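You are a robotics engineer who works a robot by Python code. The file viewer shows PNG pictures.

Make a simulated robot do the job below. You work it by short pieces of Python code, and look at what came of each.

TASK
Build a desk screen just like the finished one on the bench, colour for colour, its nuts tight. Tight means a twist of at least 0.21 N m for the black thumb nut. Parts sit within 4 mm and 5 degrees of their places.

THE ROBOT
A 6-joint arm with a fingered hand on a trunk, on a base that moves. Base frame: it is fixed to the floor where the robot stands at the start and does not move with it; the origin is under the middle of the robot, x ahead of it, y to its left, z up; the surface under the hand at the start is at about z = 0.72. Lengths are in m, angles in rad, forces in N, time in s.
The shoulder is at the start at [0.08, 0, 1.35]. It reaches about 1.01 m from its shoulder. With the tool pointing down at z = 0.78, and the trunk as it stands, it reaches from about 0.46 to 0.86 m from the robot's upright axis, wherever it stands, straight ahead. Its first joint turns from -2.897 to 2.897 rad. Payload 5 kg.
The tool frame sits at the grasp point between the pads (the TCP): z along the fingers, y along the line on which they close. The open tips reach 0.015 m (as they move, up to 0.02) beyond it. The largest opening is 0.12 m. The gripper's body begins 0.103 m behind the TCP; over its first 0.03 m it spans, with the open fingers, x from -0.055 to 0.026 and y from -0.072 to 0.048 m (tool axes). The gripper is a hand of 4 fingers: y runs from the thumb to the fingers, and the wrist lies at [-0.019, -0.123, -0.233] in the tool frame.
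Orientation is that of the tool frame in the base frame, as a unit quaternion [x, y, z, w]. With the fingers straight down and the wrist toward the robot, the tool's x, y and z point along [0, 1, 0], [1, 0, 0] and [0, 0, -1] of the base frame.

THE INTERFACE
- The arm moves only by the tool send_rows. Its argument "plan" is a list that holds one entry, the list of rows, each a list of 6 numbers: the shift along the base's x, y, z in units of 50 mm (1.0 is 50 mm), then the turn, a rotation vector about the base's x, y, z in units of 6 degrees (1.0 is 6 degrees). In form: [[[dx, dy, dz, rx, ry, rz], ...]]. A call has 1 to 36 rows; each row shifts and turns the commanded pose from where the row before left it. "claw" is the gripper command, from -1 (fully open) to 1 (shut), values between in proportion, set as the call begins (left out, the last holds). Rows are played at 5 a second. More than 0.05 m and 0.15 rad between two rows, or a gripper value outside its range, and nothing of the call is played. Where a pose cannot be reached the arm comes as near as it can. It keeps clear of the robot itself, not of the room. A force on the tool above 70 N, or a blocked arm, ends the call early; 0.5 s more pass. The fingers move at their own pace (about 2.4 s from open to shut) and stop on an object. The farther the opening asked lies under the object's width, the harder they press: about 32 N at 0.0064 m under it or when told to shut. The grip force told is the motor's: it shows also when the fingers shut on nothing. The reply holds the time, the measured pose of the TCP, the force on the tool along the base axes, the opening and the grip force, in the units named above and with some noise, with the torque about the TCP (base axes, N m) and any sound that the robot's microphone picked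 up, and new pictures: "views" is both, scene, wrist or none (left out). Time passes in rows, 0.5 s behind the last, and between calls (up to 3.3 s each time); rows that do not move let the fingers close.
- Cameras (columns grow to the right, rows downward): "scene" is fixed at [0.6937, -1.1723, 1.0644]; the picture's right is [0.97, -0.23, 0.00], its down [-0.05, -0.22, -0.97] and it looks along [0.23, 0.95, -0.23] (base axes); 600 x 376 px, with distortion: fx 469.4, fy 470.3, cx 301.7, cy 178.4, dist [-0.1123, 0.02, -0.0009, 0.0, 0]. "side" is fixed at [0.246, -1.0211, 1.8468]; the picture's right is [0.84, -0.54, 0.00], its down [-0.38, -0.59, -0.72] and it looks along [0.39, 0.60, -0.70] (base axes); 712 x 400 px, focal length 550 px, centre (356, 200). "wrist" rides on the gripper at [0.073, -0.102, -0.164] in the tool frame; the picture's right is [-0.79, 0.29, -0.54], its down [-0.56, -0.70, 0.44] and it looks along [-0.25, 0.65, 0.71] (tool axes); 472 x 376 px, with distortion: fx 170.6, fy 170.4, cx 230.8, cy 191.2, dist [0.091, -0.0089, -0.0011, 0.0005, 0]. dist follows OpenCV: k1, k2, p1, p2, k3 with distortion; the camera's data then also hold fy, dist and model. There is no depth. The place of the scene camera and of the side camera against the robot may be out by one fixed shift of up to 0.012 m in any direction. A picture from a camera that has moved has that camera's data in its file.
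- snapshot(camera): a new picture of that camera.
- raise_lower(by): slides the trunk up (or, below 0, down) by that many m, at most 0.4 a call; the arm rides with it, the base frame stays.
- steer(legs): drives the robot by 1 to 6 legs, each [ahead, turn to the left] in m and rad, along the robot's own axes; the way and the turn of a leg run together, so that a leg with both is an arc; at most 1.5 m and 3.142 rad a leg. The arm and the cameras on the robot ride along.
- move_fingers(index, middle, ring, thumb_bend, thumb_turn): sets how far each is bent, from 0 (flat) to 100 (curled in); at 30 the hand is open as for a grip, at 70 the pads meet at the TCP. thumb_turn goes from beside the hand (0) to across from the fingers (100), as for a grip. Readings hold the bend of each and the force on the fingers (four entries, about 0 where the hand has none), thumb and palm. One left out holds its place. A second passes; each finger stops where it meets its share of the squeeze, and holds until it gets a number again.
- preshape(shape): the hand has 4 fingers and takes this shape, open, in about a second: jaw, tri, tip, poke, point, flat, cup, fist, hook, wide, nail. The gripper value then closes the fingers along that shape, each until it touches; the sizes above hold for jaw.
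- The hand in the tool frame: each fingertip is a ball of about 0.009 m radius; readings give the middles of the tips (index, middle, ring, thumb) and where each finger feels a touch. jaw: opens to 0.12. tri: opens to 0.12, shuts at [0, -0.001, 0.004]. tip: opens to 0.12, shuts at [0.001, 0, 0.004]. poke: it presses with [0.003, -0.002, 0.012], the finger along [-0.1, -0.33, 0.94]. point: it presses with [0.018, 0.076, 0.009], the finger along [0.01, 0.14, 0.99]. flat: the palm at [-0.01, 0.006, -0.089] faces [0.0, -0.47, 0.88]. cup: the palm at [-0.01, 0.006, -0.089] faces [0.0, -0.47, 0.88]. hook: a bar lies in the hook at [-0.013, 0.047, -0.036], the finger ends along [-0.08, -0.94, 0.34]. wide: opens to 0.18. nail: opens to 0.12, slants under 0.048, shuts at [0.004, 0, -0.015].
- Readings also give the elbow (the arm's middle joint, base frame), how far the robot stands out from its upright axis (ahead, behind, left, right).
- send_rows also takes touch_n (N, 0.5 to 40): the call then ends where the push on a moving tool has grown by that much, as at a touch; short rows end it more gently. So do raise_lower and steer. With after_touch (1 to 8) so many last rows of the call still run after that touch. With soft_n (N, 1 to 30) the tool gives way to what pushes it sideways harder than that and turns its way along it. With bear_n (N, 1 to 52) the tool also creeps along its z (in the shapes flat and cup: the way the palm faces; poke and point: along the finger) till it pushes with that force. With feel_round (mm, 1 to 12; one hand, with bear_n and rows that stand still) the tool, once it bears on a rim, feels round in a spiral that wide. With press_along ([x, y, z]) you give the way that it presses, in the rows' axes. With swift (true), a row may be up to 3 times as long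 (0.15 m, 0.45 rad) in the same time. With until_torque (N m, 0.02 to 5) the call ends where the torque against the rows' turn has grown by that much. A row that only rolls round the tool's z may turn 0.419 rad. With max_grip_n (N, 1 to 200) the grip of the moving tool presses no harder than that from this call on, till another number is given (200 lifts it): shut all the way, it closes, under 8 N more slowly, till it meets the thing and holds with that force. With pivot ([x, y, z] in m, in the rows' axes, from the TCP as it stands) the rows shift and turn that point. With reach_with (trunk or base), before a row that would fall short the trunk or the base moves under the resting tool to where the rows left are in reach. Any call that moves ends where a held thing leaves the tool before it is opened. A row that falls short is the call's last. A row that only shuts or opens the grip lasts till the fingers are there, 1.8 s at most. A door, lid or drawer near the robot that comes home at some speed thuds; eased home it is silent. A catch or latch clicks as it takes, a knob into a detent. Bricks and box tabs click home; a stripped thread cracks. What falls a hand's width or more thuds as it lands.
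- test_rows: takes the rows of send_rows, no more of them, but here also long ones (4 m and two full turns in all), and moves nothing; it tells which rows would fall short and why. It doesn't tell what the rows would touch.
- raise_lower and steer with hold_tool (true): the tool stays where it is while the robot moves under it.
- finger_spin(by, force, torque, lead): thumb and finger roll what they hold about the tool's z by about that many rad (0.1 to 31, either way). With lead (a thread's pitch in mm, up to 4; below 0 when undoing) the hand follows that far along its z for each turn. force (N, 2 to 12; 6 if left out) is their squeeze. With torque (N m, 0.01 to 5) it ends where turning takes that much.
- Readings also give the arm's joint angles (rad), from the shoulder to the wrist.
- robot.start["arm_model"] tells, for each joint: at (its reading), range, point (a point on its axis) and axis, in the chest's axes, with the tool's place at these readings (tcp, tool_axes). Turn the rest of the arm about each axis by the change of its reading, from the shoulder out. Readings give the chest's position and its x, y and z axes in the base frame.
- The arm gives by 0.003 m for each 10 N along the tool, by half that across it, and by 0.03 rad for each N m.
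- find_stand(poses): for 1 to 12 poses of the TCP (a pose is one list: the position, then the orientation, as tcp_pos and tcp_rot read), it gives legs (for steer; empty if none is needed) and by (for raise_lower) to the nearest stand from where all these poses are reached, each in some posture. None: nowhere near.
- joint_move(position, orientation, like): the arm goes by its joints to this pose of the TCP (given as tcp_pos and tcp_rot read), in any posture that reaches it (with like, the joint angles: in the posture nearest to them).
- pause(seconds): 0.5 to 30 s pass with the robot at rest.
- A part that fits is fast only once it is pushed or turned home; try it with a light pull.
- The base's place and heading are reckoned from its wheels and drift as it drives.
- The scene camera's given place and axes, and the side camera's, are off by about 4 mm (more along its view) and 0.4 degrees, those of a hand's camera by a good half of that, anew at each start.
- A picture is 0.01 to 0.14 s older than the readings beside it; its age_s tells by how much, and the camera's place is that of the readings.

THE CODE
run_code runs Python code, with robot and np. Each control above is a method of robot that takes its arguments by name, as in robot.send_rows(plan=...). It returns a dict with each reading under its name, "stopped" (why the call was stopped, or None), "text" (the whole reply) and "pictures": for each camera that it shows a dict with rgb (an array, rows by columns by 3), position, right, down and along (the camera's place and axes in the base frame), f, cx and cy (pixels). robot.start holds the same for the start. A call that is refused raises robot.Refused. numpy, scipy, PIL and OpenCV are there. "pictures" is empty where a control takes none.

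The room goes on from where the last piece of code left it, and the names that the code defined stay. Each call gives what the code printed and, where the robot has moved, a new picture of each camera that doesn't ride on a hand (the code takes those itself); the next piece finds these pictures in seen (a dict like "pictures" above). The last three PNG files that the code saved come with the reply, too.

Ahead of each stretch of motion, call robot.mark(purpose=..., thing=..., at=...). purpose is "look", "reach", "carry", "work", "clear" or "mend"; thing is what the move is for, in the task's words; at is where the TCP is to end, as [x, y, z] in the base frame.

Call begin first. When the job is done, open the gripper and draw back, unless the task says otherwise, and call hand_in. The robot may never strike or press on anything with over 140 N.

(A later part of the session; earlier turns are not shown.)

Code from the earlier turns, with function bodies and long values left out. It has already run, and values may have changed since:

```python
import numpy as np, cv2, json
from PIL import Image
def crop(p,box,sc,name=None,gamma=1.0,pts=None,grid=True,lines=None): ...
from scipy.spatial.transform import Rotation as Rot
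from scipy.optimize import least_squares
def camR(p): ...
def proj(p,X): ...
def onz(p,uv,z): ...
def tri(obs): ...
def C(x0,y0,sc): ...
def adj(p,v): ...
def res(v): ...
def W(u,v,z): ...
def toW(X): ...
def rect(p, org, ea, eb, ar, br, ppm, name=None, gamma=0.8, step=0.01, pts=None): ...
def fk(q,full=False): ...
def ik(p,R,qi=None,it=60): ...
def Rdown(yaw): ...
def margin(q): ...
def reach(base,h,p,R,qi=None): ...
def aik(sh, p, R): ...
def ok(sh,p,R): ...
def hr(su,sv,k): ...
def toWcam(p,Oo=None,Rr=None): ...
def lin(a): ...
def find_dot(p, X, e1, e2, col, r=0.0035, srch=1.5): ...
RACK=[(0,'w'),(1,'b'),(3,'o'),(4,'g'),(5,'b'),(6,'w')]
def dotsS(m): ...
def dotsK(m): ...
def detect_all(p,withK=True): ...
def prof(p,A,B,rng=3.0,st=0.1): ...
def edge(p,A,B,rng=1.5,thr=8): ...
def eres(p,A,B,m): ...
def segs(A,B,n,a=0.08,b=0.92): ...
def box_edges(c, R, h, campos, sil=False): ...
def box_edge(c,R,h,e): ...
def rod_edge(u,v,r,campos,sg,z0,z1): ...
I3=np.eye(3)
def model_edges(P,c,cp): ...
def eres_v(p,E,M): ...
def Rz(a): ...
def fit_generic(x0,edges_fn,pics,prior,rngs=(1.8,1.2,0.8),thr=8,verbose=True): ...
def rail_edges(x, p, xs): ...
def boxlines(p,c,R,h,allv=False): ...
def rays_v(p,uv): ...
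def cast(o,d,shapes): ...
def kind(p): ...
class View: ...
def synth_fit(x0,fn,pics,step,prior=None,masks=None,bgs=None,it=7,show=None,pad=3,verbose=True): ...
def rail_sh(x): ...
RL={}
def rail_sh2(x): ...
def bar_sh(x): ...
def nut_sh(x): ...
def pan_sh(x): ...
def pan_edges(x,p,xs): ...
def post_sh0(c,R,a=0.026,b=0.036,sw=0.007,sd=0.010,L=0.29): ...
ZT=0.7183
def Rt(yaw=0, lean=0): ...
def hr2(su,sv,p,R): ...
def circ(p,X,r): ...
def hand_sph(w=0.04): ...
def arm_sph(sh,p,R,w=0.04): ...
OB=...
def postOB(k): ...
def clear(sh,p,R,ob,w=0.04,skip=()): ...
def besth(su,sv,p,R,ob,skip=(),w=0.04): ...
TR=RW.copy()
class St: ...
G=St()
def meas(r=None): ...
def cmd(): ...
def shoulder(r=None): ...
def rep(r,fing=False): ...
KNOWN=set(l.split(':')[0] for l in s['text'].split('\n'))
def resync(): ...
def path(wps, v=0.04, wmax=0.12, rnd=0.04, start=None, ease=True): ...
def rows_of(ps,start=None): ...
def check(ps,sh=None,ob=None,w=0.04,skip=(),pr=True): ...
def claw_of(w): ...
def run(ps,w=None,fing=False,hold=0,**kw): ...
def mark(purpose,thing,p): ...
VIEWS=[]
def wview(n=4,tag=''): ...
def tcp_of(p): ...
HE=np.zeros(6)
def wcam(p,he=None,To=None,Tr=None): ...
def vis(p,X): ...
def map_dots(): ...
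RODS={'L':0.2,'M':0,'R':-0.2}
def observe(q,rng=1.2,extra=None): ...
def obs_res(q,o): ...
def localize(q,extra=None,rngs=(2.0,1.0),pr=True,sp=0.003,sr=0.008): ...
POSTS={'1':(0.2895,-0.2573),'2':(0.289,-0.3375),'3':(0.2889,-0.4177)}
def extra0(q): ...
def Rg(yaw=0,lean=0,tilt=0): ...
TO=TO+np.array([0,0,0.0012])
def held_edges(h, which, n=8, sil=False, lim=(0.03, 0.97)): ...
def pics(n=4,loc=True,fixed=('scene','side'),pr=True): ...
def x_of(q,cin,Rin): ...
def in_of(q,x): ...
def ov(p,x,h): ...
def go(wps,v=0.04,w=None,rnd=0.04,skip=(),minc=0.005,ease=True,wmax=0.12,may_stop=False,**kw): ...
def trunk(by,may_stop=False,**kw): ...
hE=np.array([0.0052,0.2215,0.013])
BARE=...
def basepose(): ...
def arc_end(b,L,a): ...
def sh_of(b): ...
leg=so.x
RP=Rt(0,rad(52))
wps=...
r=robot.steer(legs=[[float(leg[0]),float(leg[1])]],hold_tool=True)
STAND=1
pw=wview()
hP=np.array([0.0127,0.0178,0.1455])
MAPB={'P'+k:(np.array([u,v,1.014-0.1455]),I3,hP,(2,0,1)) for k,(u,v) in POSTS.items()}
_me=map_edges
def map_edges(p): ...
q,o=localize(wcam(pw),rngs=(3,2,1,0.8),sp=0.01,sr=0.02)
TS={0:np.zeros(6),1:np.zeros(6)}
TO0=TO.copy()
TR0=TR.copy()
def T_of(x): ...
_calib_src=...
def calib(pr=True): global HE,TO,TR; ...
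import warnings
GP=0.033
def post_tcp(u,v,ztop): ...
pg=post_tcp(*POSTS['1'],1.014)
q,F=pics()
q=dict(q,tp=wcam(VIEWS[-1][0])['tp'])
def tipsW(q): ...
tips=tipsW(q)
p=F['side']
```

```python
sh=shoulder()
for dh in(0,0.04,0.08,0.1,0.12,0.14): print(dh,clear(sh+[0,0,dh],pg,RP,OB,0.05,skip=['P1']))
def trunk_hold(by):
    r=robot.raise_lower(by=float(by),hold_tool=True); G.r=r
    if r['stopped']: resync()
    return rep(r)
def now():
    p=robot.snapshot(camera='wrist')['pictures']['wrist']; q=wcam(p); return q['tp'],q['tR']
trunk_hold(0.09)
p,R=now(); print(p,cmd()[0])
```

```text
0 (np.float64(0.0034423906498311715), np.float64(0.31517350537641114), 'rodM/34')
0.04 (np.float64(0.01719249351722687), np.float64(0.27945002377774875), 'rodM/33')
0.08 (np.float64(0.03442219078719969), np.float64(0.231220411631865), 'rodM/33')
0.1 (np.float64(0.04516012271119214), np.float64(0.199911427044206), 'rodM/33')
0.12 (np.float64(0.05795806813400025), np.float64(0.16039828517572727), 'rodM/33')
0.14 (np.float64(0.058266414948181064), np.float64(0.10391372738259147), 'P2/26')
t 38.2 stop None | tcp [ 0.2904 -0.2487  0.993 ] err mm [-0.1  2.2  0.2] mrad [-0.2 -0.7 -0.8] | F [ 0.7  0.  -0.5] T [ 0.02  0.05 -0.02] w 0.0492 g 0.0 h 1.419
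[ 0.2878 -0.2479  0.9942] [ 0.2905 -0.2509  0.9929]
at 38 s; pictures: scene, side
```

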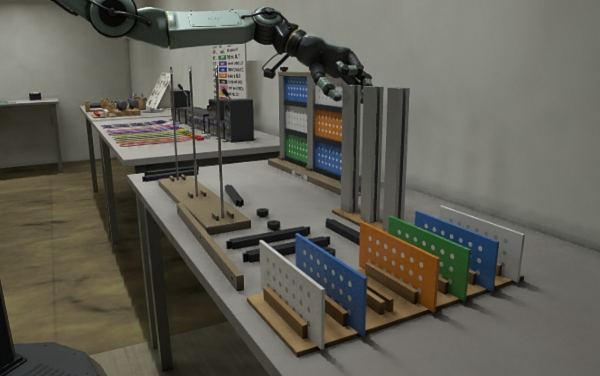

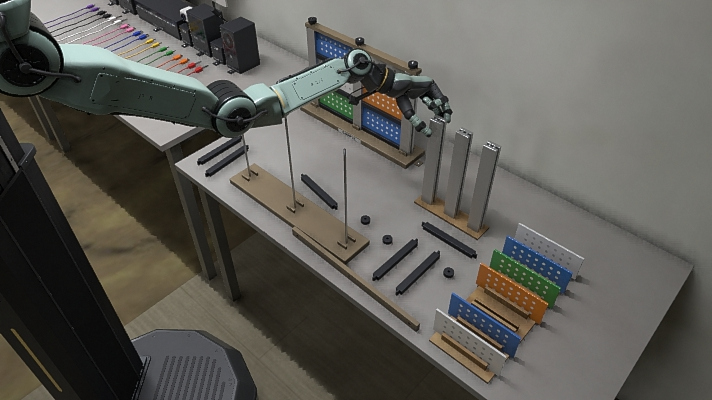

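```python
MP=np.array([0.0742,-0.1008,-0.1638])
def resync():
    p=robot.snapshot(camera='wrist')['pictures']['wrist']; G.cp,G.cR=tcp_of(p)
def rep(r,fing=False):
    G.r=r; G.log.append({k:v for k,v in r.items() if k!='pictures'}); p,R=now(); c,cR=cmd(); G.now=(p,R)
    print('t',r['t'],'| tcp',p,'err mm',np.round((p-c)*1e3,1),'mrad',np.round(Rot.from_matrix(R@cR.T).as_rotvec()*1e3,1),'| F',np.round(TR.T@np.array(r.get('mean force',r['wrist_force'])),1),'T',np.round(TR.T@np.array(r['ft_torque']),2),'w',r['gripper_width'],'g',r['finger_force'],'h %.3f'%shoulder()[2])
    if fing: print('   ff',r['finger forces'],'tips',r['fingertips'])
    for l in r['text'].split('\n'):
        k=l.split(':')[0]
        if k not in KNOWN and not k.startswith('joints allow') and k!='mean force' and (fing or k!='touch'): print('   >>',l)
    return r
resync()
go([(pg,RP)],v=0.008,skip=['P1'],w=0.04)
r=run([],w=0.0,hold=3,max_grip_n=30,fing=True)
mark('carry','post',post_tcp(0,0.2,1.0274))
c,R=cmd()
go([(c+[0,0,0.05],R)],v=0.012,skip=['P1'],hold=3,fing=True)
del MAPB['P1'],OB['P1']
q,F=pics()
cin,Rin=in_of(dict(tp=c,tR=R),np.array([*POSTS['1'],1.014-0.1455,0,0,0]))
x0=x_of(q,cin,Rin); print(x0)
xp=fit_generic(x0,held_edges(hP,(2,0,1),lim=(0.03,0.85)),[q,F['side'],F['scene']],[.003,.003,.003,.02,.02,.03],rngs=(3,2,1.2,0.8))
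crop(q,(20,110,320,330),4.5,'a.png',lines=ov(q,xp,hP))
p=F['scene']; crop(p,(300,20,420,230),5,'b.png',0.7,lines=ov(p,xp,hP))
p=F['side']; crop(p,(395,65,495,225),7,'c.png',0.7)
```

```text
rows 4 clear 0.039 rodM/33 at row 3; joint margin 0.22 at row 3
t 39.4 | tcp [ 0.29   -0.2492  0.982 ] err mm [-0.2  1.1  1. ] mrad [ 6.1 -2.3 -4.6] | F [-0.2 -0.   0.2] T [-0.03  0.02 -0.  ] w 0.0414 g 0.1 h 1.419
t 41.3 | tcp [ 0.2902 -0.2493  0.9819] err mm [0.  1.  0.9] mrad [ 6.5 -2.9 -4.7] | F [-0.1 -0.1  0.1] T [-0.03 -0.   -0.01] w 0.0206 g 30.2 h 1.419
   ff [14.5, 13.6, 0.1, 0.1, 28.0, 0.0] tips [[0.0126, 0.0188, 0.0044], [-0.0107, 0.0187, 0.0047], [-0.0331, -0.0085, -0.0736], [0.0012, -0.0216, 0.0033]]
   >> touch: [[0.0122, 0.0121, 0.005], [-0.0109, 0.0117, 0.0029], -, [0.0008, -0.0139, 0.0033]]
rows 6 clear 0.041 rodM/33 at row 0; joint margin 0.22 at row 0
t 44.2 | tcp [ 0.2884 -0.2507  1.0314] err mm [-1.8 -0.4  0.4] mrad [ 7.9 -2.2 -3.5] | F [-0.1 -0.  -1.9] T [-0.04 -0.02  0.01] w 0.02 g 29.9 h 1.419
   ff [14.3, 13.4, 0.0, 0.1, 27.7, 0.0] tips [[0.0126, 0.0188, 0.0044], [-0.0107, 0.0187, 0.0047], [-0.0334, -0.0059, -0.0773], [0.0012, -0.0216, 0.0033]]
   >> touch: [[0.0115, 0.0121, 0.0044], [-0.011, 0.0124, 0.0043], -, [0.0013, -0.0142, 0.0033]]
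loc: dots 2 edges 53 shift mm [ 0.  -0.4 -0.7] rot mrad [-0.9 -3.2 -1.4] sd [0.9 1.4 2.2 4.1 2.1 0.8] med 0.68
[ 0.2879 -0.2568  0.9188  0.0079 -0.0022 -0.0035]
n [14, 25, 22] med res px 0.11 x [ 0.2877 -0.258   0.9198  0.0104 -0.0001 -0.0286] sd [0.0001 0.0001 0.0004 0.002  0.0017 0.0089]
at 44 s; pictures: scene, side, a.png, b.png, c.png
```

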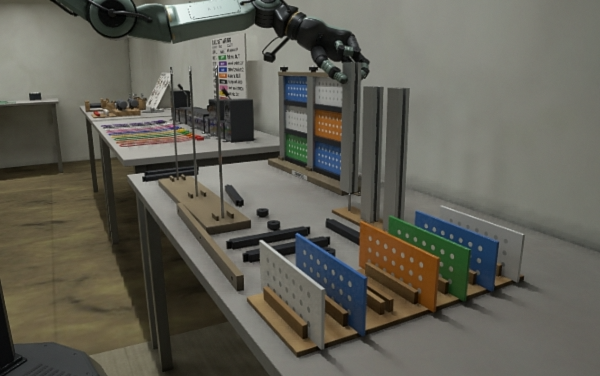

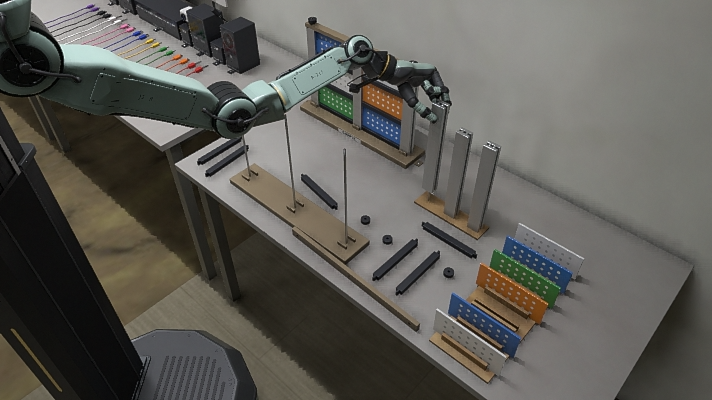

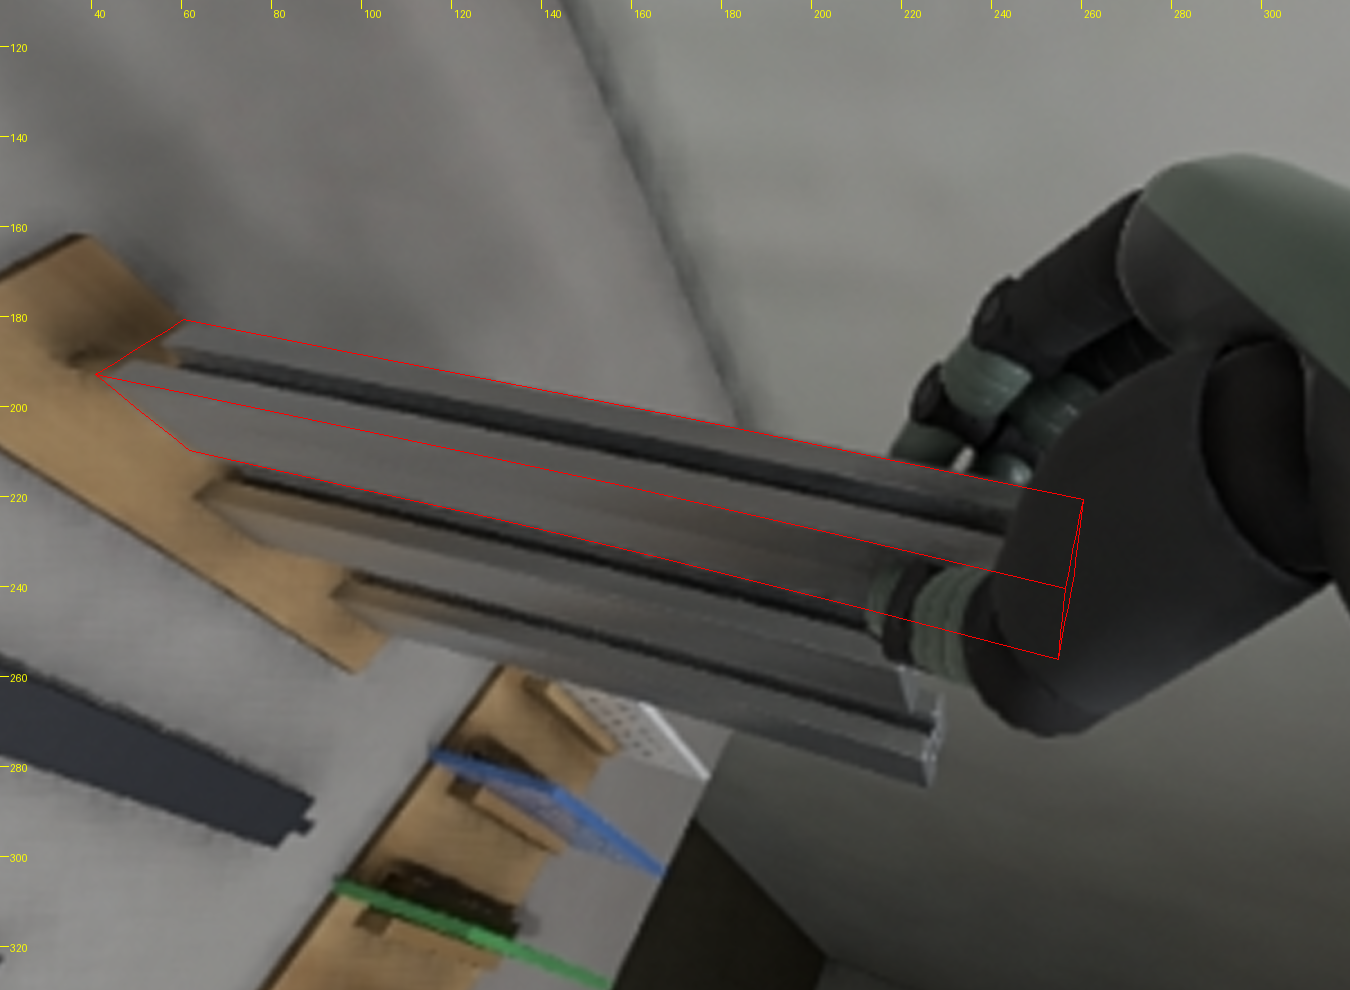

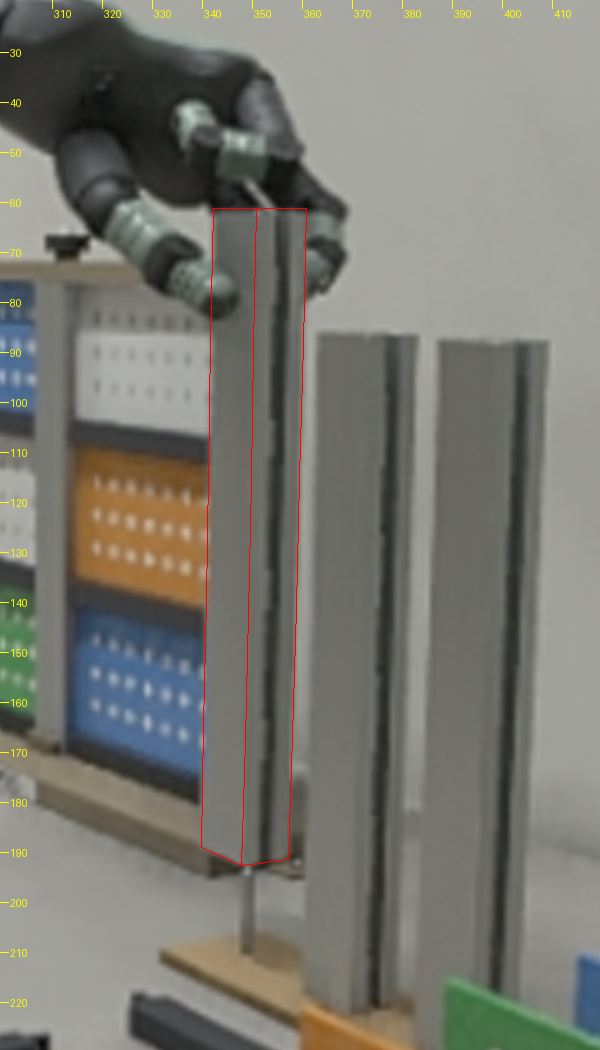

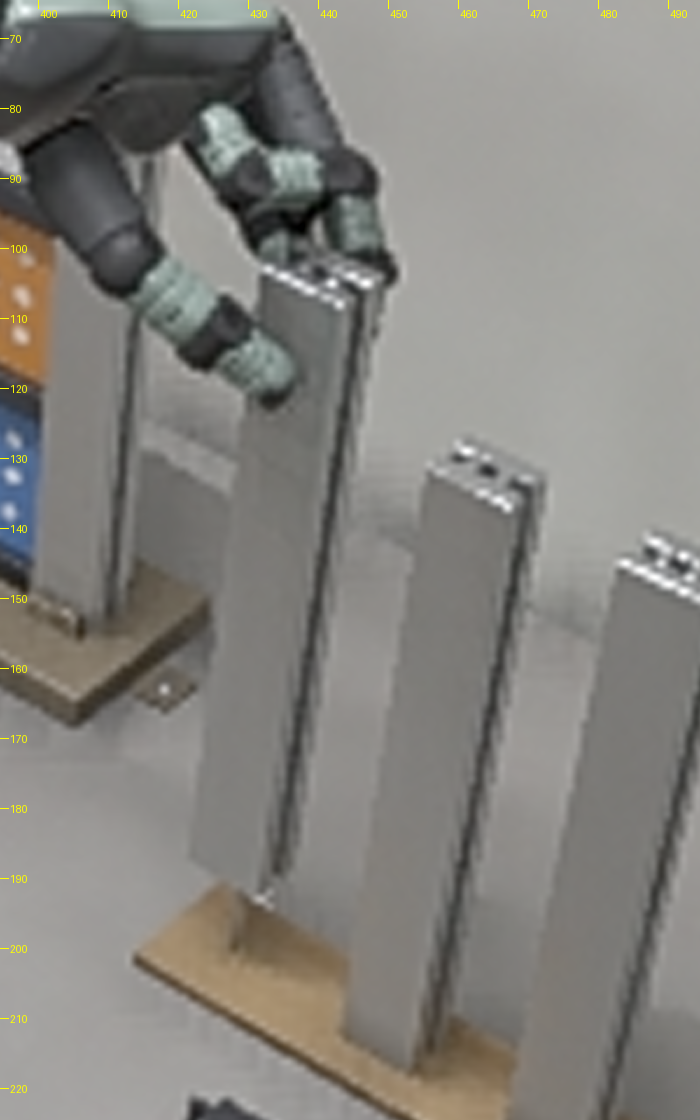

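```python
up_left=G.r['trunk travel left (down, up)'][1]; print(up_left)
trunk(up_left-0.002)
q,F=pics()
cin,Rin=in_of(dict(tp=G.cp*0+cmd()[0]-[0,0,up_left-0.002],tR=cmd()[1]),xp)
x0=x_of(q,cin,Rin); print(x0)
xp=fit_generic(x0,held_edges(hP,(2,0,1),lim=(0.03,0.85)),[q,F['side'],F['scene']],[.003,.003,.003,.02,.02,.03],rngs=(3,2,1.2,0.8))
crop(q,(20,110,320,330),4.5,'a.png',lines=ov(q,xp,hP))
p=F['scene']; crop(p,(300,0,420,230),5,'b.png',0.7)
```

```text
0.138
t 46.4 | tcp [ 0.2894 -0.2507  1.1658] err mm [-0.8 -0.4 -1.2] mrad [ 6.9 -1.5 -2.6] | F [ 0.4  0.6 -1.8] T [0.03 0.01 0.  ] w 0.02 g 30.1 h 1.555
loc: dots 0 edges 48 shift mm [-0.1  0.4 -1.3] rot mrad [-1.   0.3 -0.2] sd [1.1 1.8 2.3 4.1 2.2 1.3] med 0.51
[ 0.2871 -0.2577  1.0545  0.0173 -0.0015 -0.0313]
n [18, 24, 17] med res px 0.08 x [ 0.2883 -0.2573  1.0548  0.0036  0.0087 -0.0066] sd [0.0001 0.0001 0.0005 0.0017 0.0012 0.0072]
at 46 s; pictures: scene, side, a.png, b.png
```

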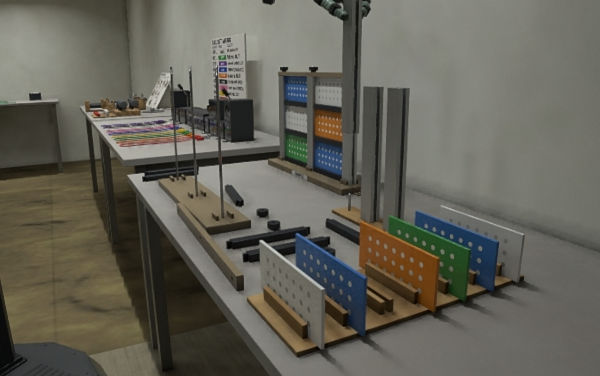

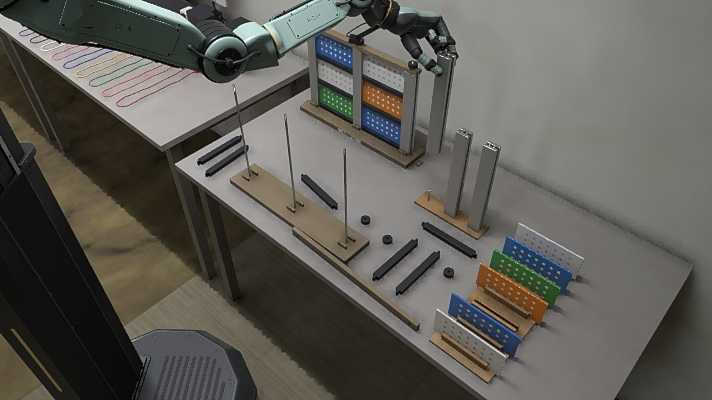

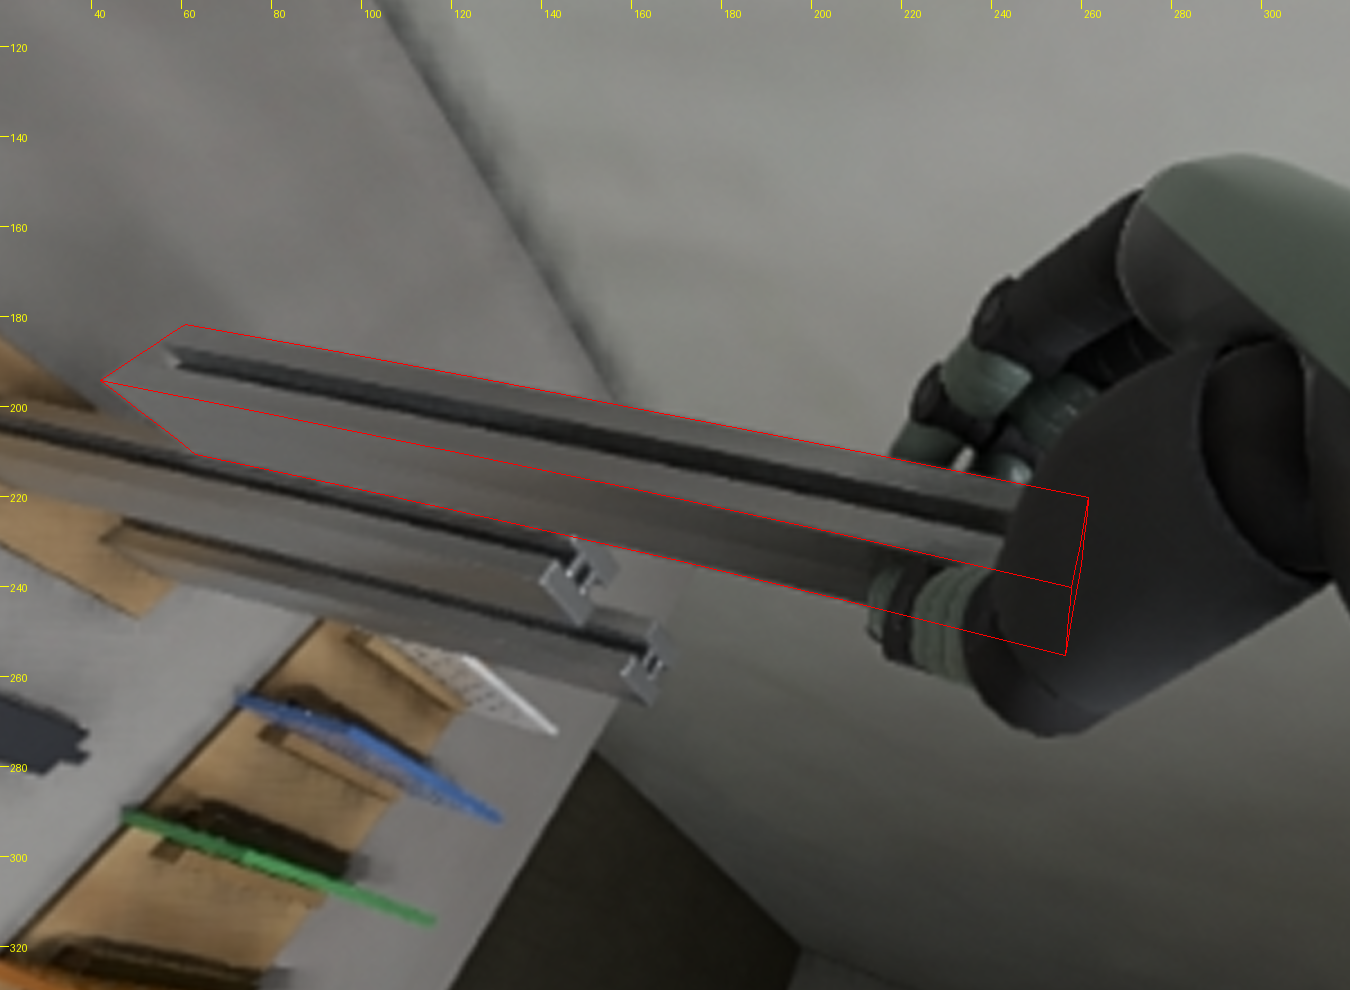

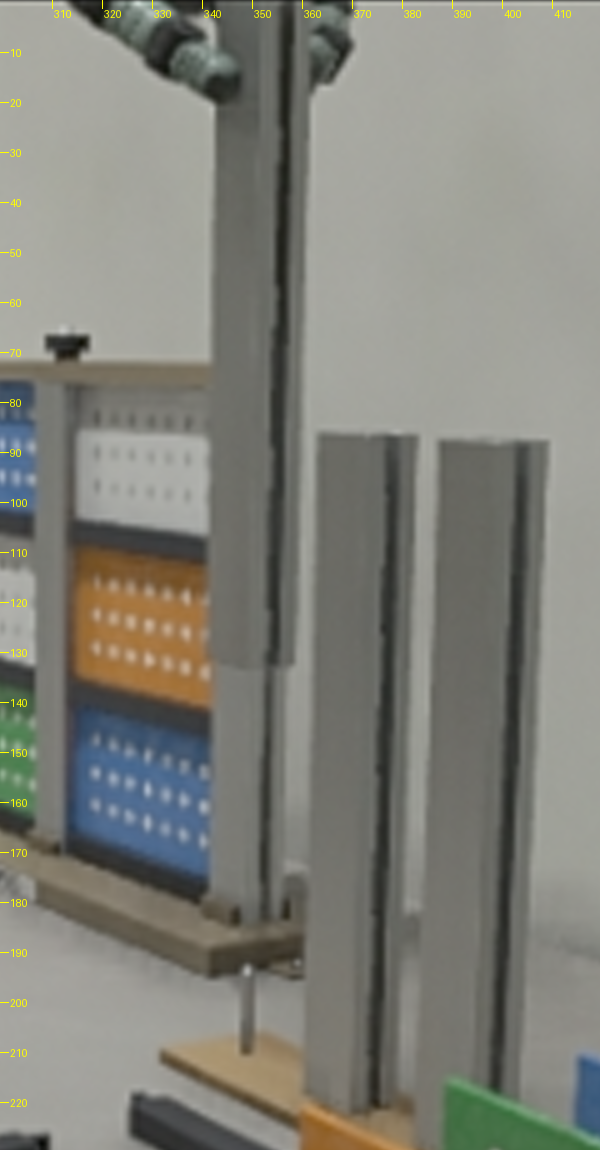

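```python
def tcp_for(cin,Rin,c,R=I3):
    Rt_=R@Rin.T; return np.array(c)-Rt_@cin,Rt_
def Rx(x): return Rot.from_rotvec(x[3:6]).as_matrix()
cin,Rin=in_of(q,xp); print(cin)
ZR=1.0585
pt,Rt_=tcp_for(cin,Rin,(0,0.2,ZR+0.007+0.1455))
resync()
wps=[((0.24,-0.15,1.28),Rt_),(pt+[0.07,-0.06,0.03],Rt_),(pt+[0,0,0.025],Rt_),(pt,Rt_)]
ps=path(wps,rnd=0.03); check(ps); print(robot.test_rows(plan=[rows_of(ps)])['text'].split('\n')[0])
go(wps,rnd=0.03,v=0.035)
def meas_post(cin,Rin,show=True,k=None):
    q,F=pics(); x0=x_of(q,cin,Rin)
    xp=fit_generic(x0,held_edges(hP,(2,0,1),lim=(0.03,0.85)),[q,F['side'],F['scene']],[.003,.003,.003,.02,.02,.03],rngs=(3,2,1.2,0.8))
    b=xp[:3]-Rx(xp)[:,2]*0.1455; print('foot',b,'tilt',xp[3:])
    if show:
        ims=[]
        for p,sc in((q,9),(F['scene'],12),(F['side'],12)):
            c=proj(p,b)[0].astype(int); w_=int(250/sc); L=ov(p,xp,hP)
            if k: L+=[[tuple(a) for a in proj(p,np.array(rod_edge(0,RODS[k],0.003,p['position'],sg,0.99,ZR)))] for sg in(-1,1)]
            ims.append(np.concatenate([np.array(crop(p,(c[0]-w_,c[1]-w_,c[0]+w_,c[1]+w_),sc,gamma=0.75,lines=l).resize((490,490))) for l in(None,L)]))
        Image.fromarray(np.concatenate(ims,1)).save('a.png')
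    return q,F,xp,b
q,F,xp,b=meas_post(cin,Rin,k='L')
crop(q,(0,0,472,376),2.5,'b.png')
```

```text
[ 0.0829 -0.0013  0.0741]
rows 18 clear 0.168 sample/19 at row 0; joint margin 0.05 at row 16
every row is in reach
rows 20 clear 0.169 sample/19 at row 0; joint margin 0.05 at row 18
t 50.7 | tcp [-0.0005  0.2057  1.322 ] err mm [-0.6 -1.3  0. ] mrad [-2.2  4.8  3.8] | F [-0.9 -0.4 -1.9] T [ 0.01  0.02 -0.  ] w 0.0199 g 30.0 h 1.555
loc: dots 112 edges 138 shift mm [ 0.  -0.5  1.2] rot mrad [-0.4 -1.1  0.4] sd [0.5 0.4 0.6 0.6 0.9 0.3] med 0.38
n [23, 18, 13] med res px 0.07 x [-0.0009  0.1986  1.2124 -0.0042 -0.0015  0.0046] sd [0.0001 0.0002 0.0003 0.0031 0.0017 0.0046]
foot [-0.0007  0.198   1.0669] tilt [-0.0042 -0.0015  0.0046]
at 51 s; pictures: scene, side, a.png, b.png
```

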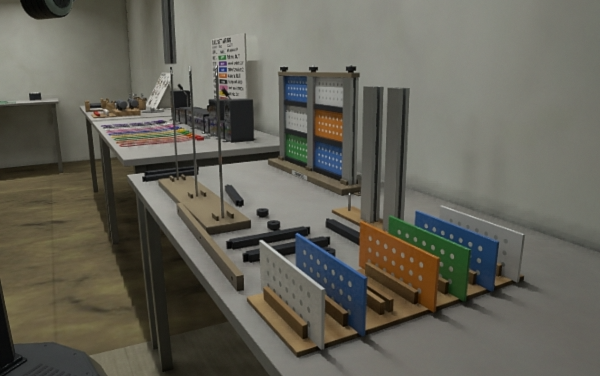

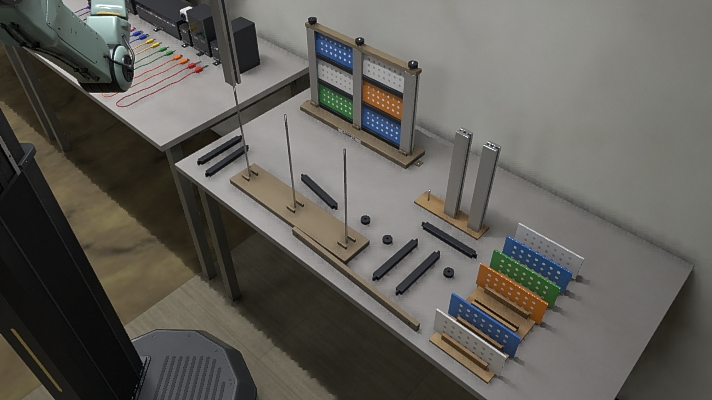

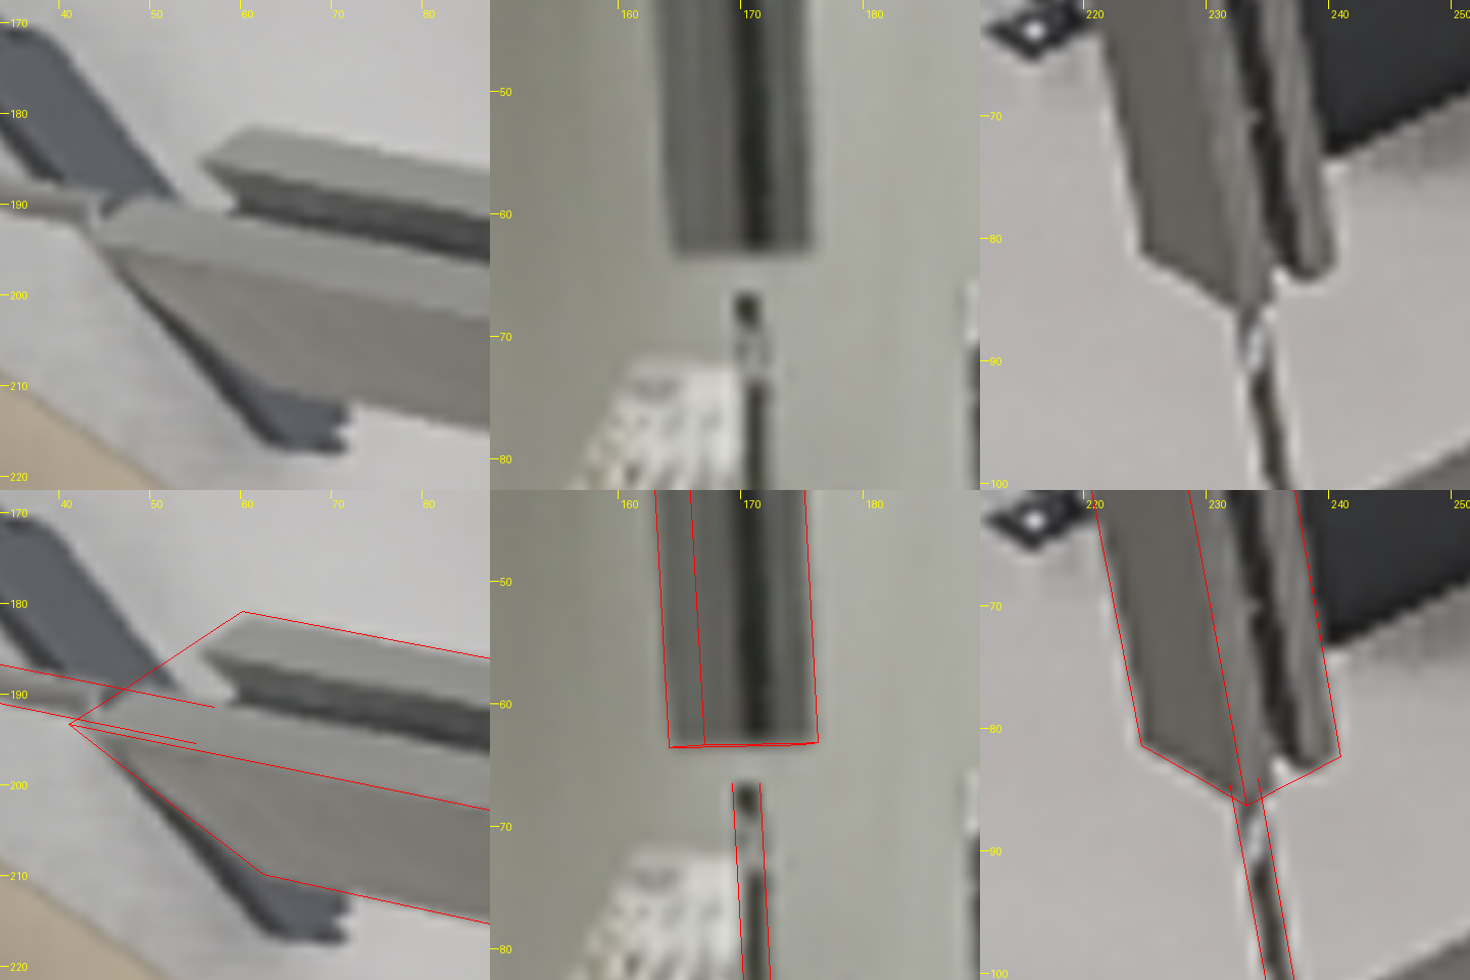

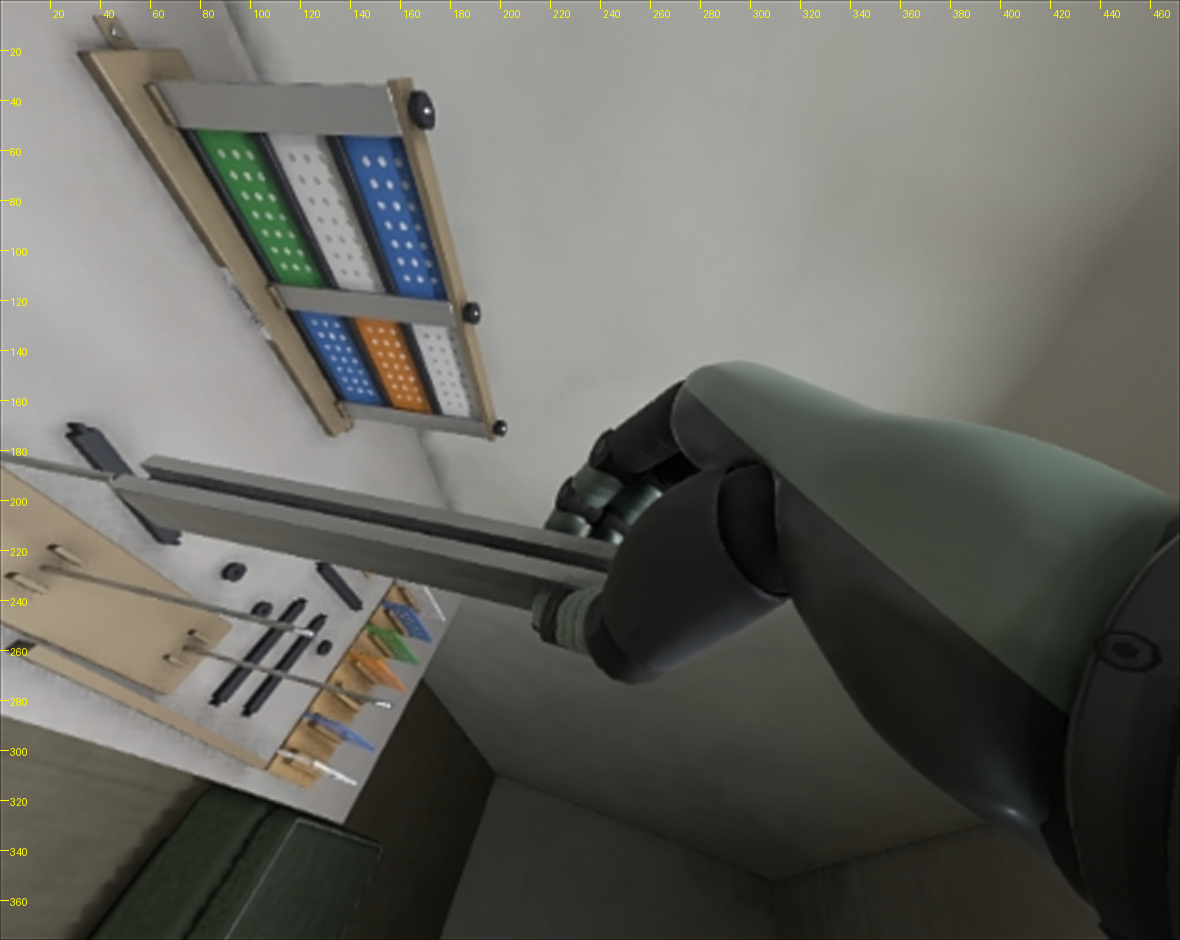

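```python
def meas_rod(k,ps,z0=0.93,z1=1.036):
    def fn(x,p,xs):
        E=[]
        for sg in(-1,1): E+=segs(*rod_edge(x[0],x[1],x[2],p['position'],sg,z0,z1),5,0,1)
        return np.array(E)
    return fit_generic([0,RODS[k],0.0028],fn,ps,[.002,.002,.0005],rngs=(1.0,0.8))
xr=meas_rod('L',[q,F['scene'],F['side']])
for ps_ in([q,F['scene']],[q,F['side']],[F['scene'],F['side']]):
    a=meas_rod('L',ps_); x=fit_generic(xp,held_edges(hP,(2,),lim=(0.03,0.6)),ps_,[.003,.003,.0001,.003,.003,.005],rngs=(1.2,0.8),verbose=False)
    print('  foot-rod mm',np.round(((x[:3]-Rx(x)[:,2]*0.1455)[:2]-a[:2])*1e3,2))
```

```text
n [6, 7, 8] med res px 0.12 x [0.0001 0.2003 0.0028] sd [0.0002 0.0003 0.0001]
n [6, 7] med res px 0.04 x [0.0004 0.1997 0.0028] sd [0.0002 0.0004 0.0001]
  foot-rod mm [-1.21 -1.58]
n [6, 8] med res px 0.06 x [-0.0001  0.2005  0.0028] sd [0.0002 0.0003 0.0001]
  foot-rod mm [-0.59 -2.6 ]
n [7, 8] med res px 0.12 x [0.0006 0.2014 0.0027] sd [0.0005 0.0011 0.0002]
  foot-rod mm [-1.67 -4.  ]
at 51 s; pictures: none, as the robot has not moved
```

```python
def rel(d,v=0.004,rv=None,pivot=None,**kw):
    c,R=cmd(); d=np.array(d,float)
    if rv is not None:
        Q=Rot.from_rotvec(rv).as_matrix(); R=Q@R
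        if pivot is not None: pv=np.array(pivot)-G.now[0]; d=d+pv-Q@pv
    kw.setdefault('minc',-1); kw.setdefault('ease',False)
    return go([(c+d,R)],v=v,**kw)
cin,Rin=in_of(q,xp)
rel([0.0009,0.0022,-0.005],v=0.003)
q,F,xp,b=meas_post(cin,Rin,k='L'); xr=meas_rod('L',[q,F['scene'],F['side']]); print('foot-rod',(b[:2]-xr[:2])*1e3)
```

```text
rows 2 clear 0.253 rodL/20 at row 1; joint margin 0.06 at row 0
t 51.4 | tcp [0.001  0.2084 1.3177] err mm [-0.  -0.8  0.7] mrad [-0.5  3.   4.6] | F [-0.2  0.8 -1.9] T [-0.01  0.   -0.  ] w 0.0199 g 29.8 h 1.556
loc: dots 111 edges 139 shift mm [-1.1 -1.1  0.8] rot mrad [-1.2  1.5 -0.1] sd [0.5 0.4 0.6 0.6 0.9 0.3] med 0.37
n [22, 17, 15] med res px 0.09 x [-0.0007  0.2005  1.2087 -0.0032 -0.0004  0.0036] sd [0.0001 0.0002 0.0003 0.0033 0.0018 0.0046]
foot [-0.0006  0.2     1.0632] tilt [-0.0032 -0.0004  0.0036]
n [7, 8, 8] med res px 0.12 x [0.     0.2003 0.0028] sd [0.0002 0.0003 0.0001]
foot-rod [-0.6463 -0.3082]
at 51 s; pictures: scene, side, a.png
```

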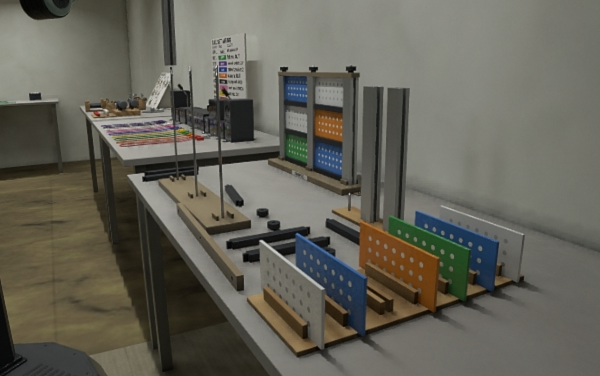

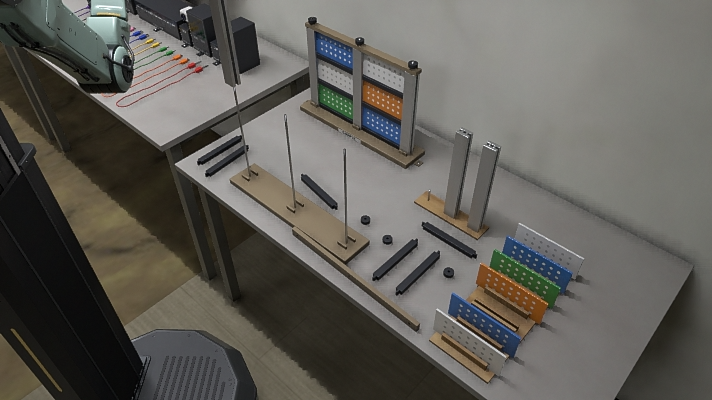

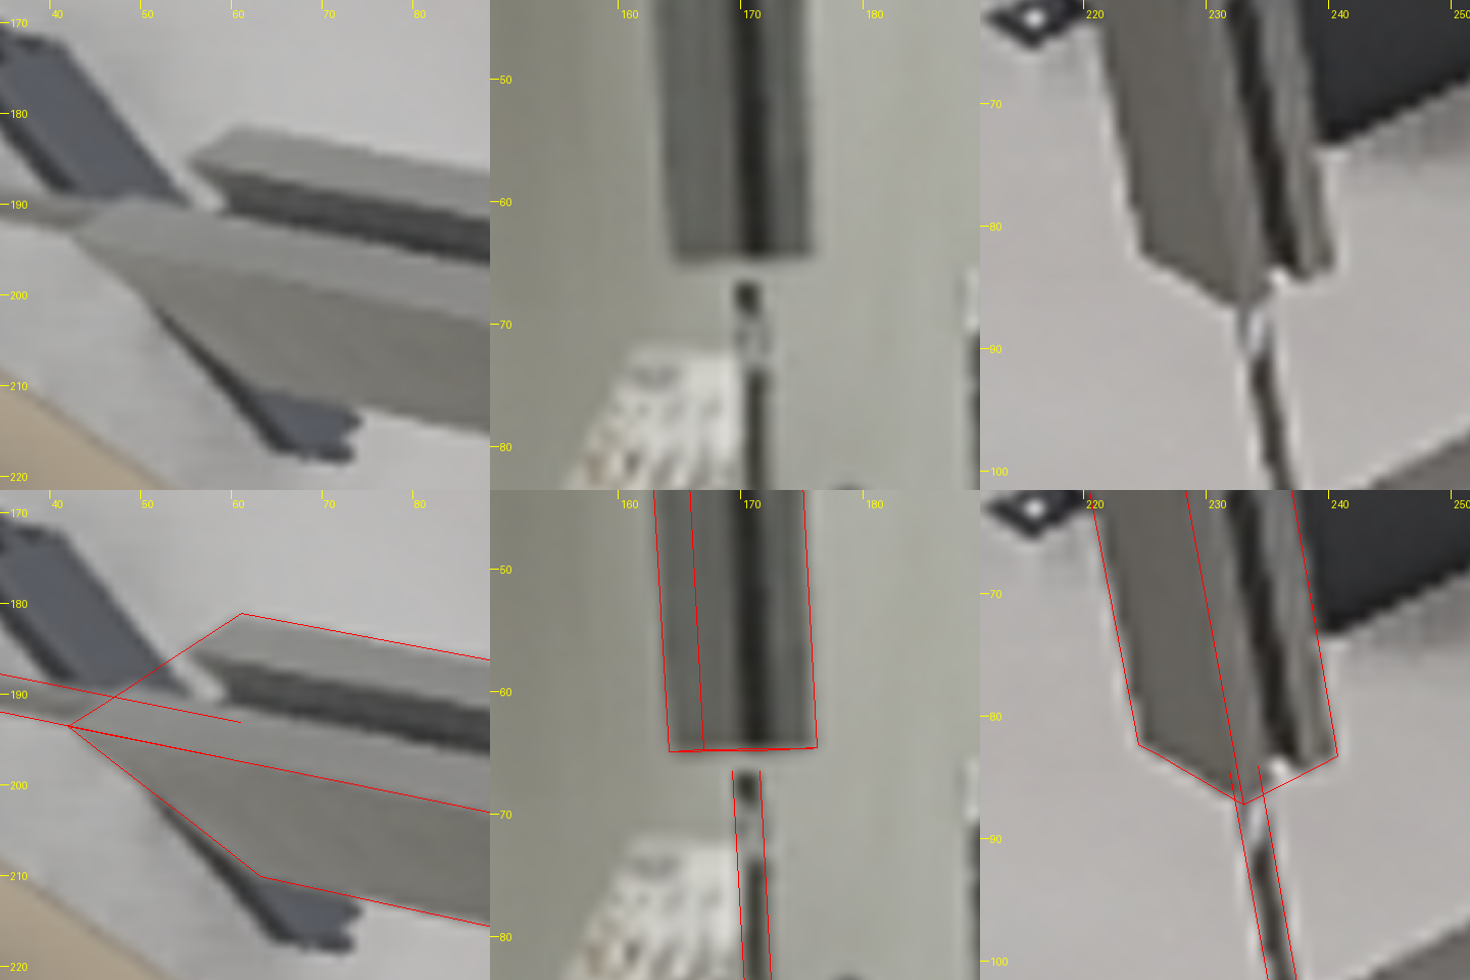

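```python
c,R=cmd()
ps=[(c+[0.0006,0.0003,-0.001],R)]+[(c+[0.0006,0.0003,-z],R) for z in(0.003,0.005,0.007,0.009,0.012,0.016,0.02,0.025)]
r=run(ps,touch_n=2.5,fing=True)
q,F,xp,b=meas_post(cin,Rin,k='L')
```

```text
t 52.6 | tcp [0.001  0.2097 1.3156] err mm [0. 0. 0.] mrad [0. 0. 0.] | F [ 0.4  0.1 -1.8] T [ 0.04  0.02 -0.04] w 0.0198 g 29.8 h 1.556
   ff [14.7, 13.2, 0.1, 0.1, 28.0, 0.1] tips [[0.011, 0.0177, 0.0041], [-0.0104, 0.0167, 0.0039], [-0.0332, -0.0037, -0.0782], [0.0016, -0.02, 0.0037]]
   >> touch: [[0.0111, 0.012, 0.0037], [-0.0111, 0.0116, 0.0037], -, [0.002, -0.0142, 0.003]]
   >> stopped in row 3: the force on the tool changed by as much as was asked; the commanded pose now lies on the row's line, as far along as the tool got
loc: dots 112 edges 149 shift mm [-0.4 -1.8  0.6] rot mrad [-1.7  2.3  1.2] sd [0.5 0.4 0.5 0.6 0.9 0.3] med 0.36
n [24, 18, 14] med res px 0.07 x [ 0.0038  0.201   1.2053 -0.0146 -0.0405 -0.0297] sd [0.0001 0.0002 0.0003 0.0029 0.0016 0.0047]
foot [0.0096 0.1987 1.0599] tilt [-0.0146 -0.0405 -0.0297]
at 53 s; pictures: scene, side, a.png
```

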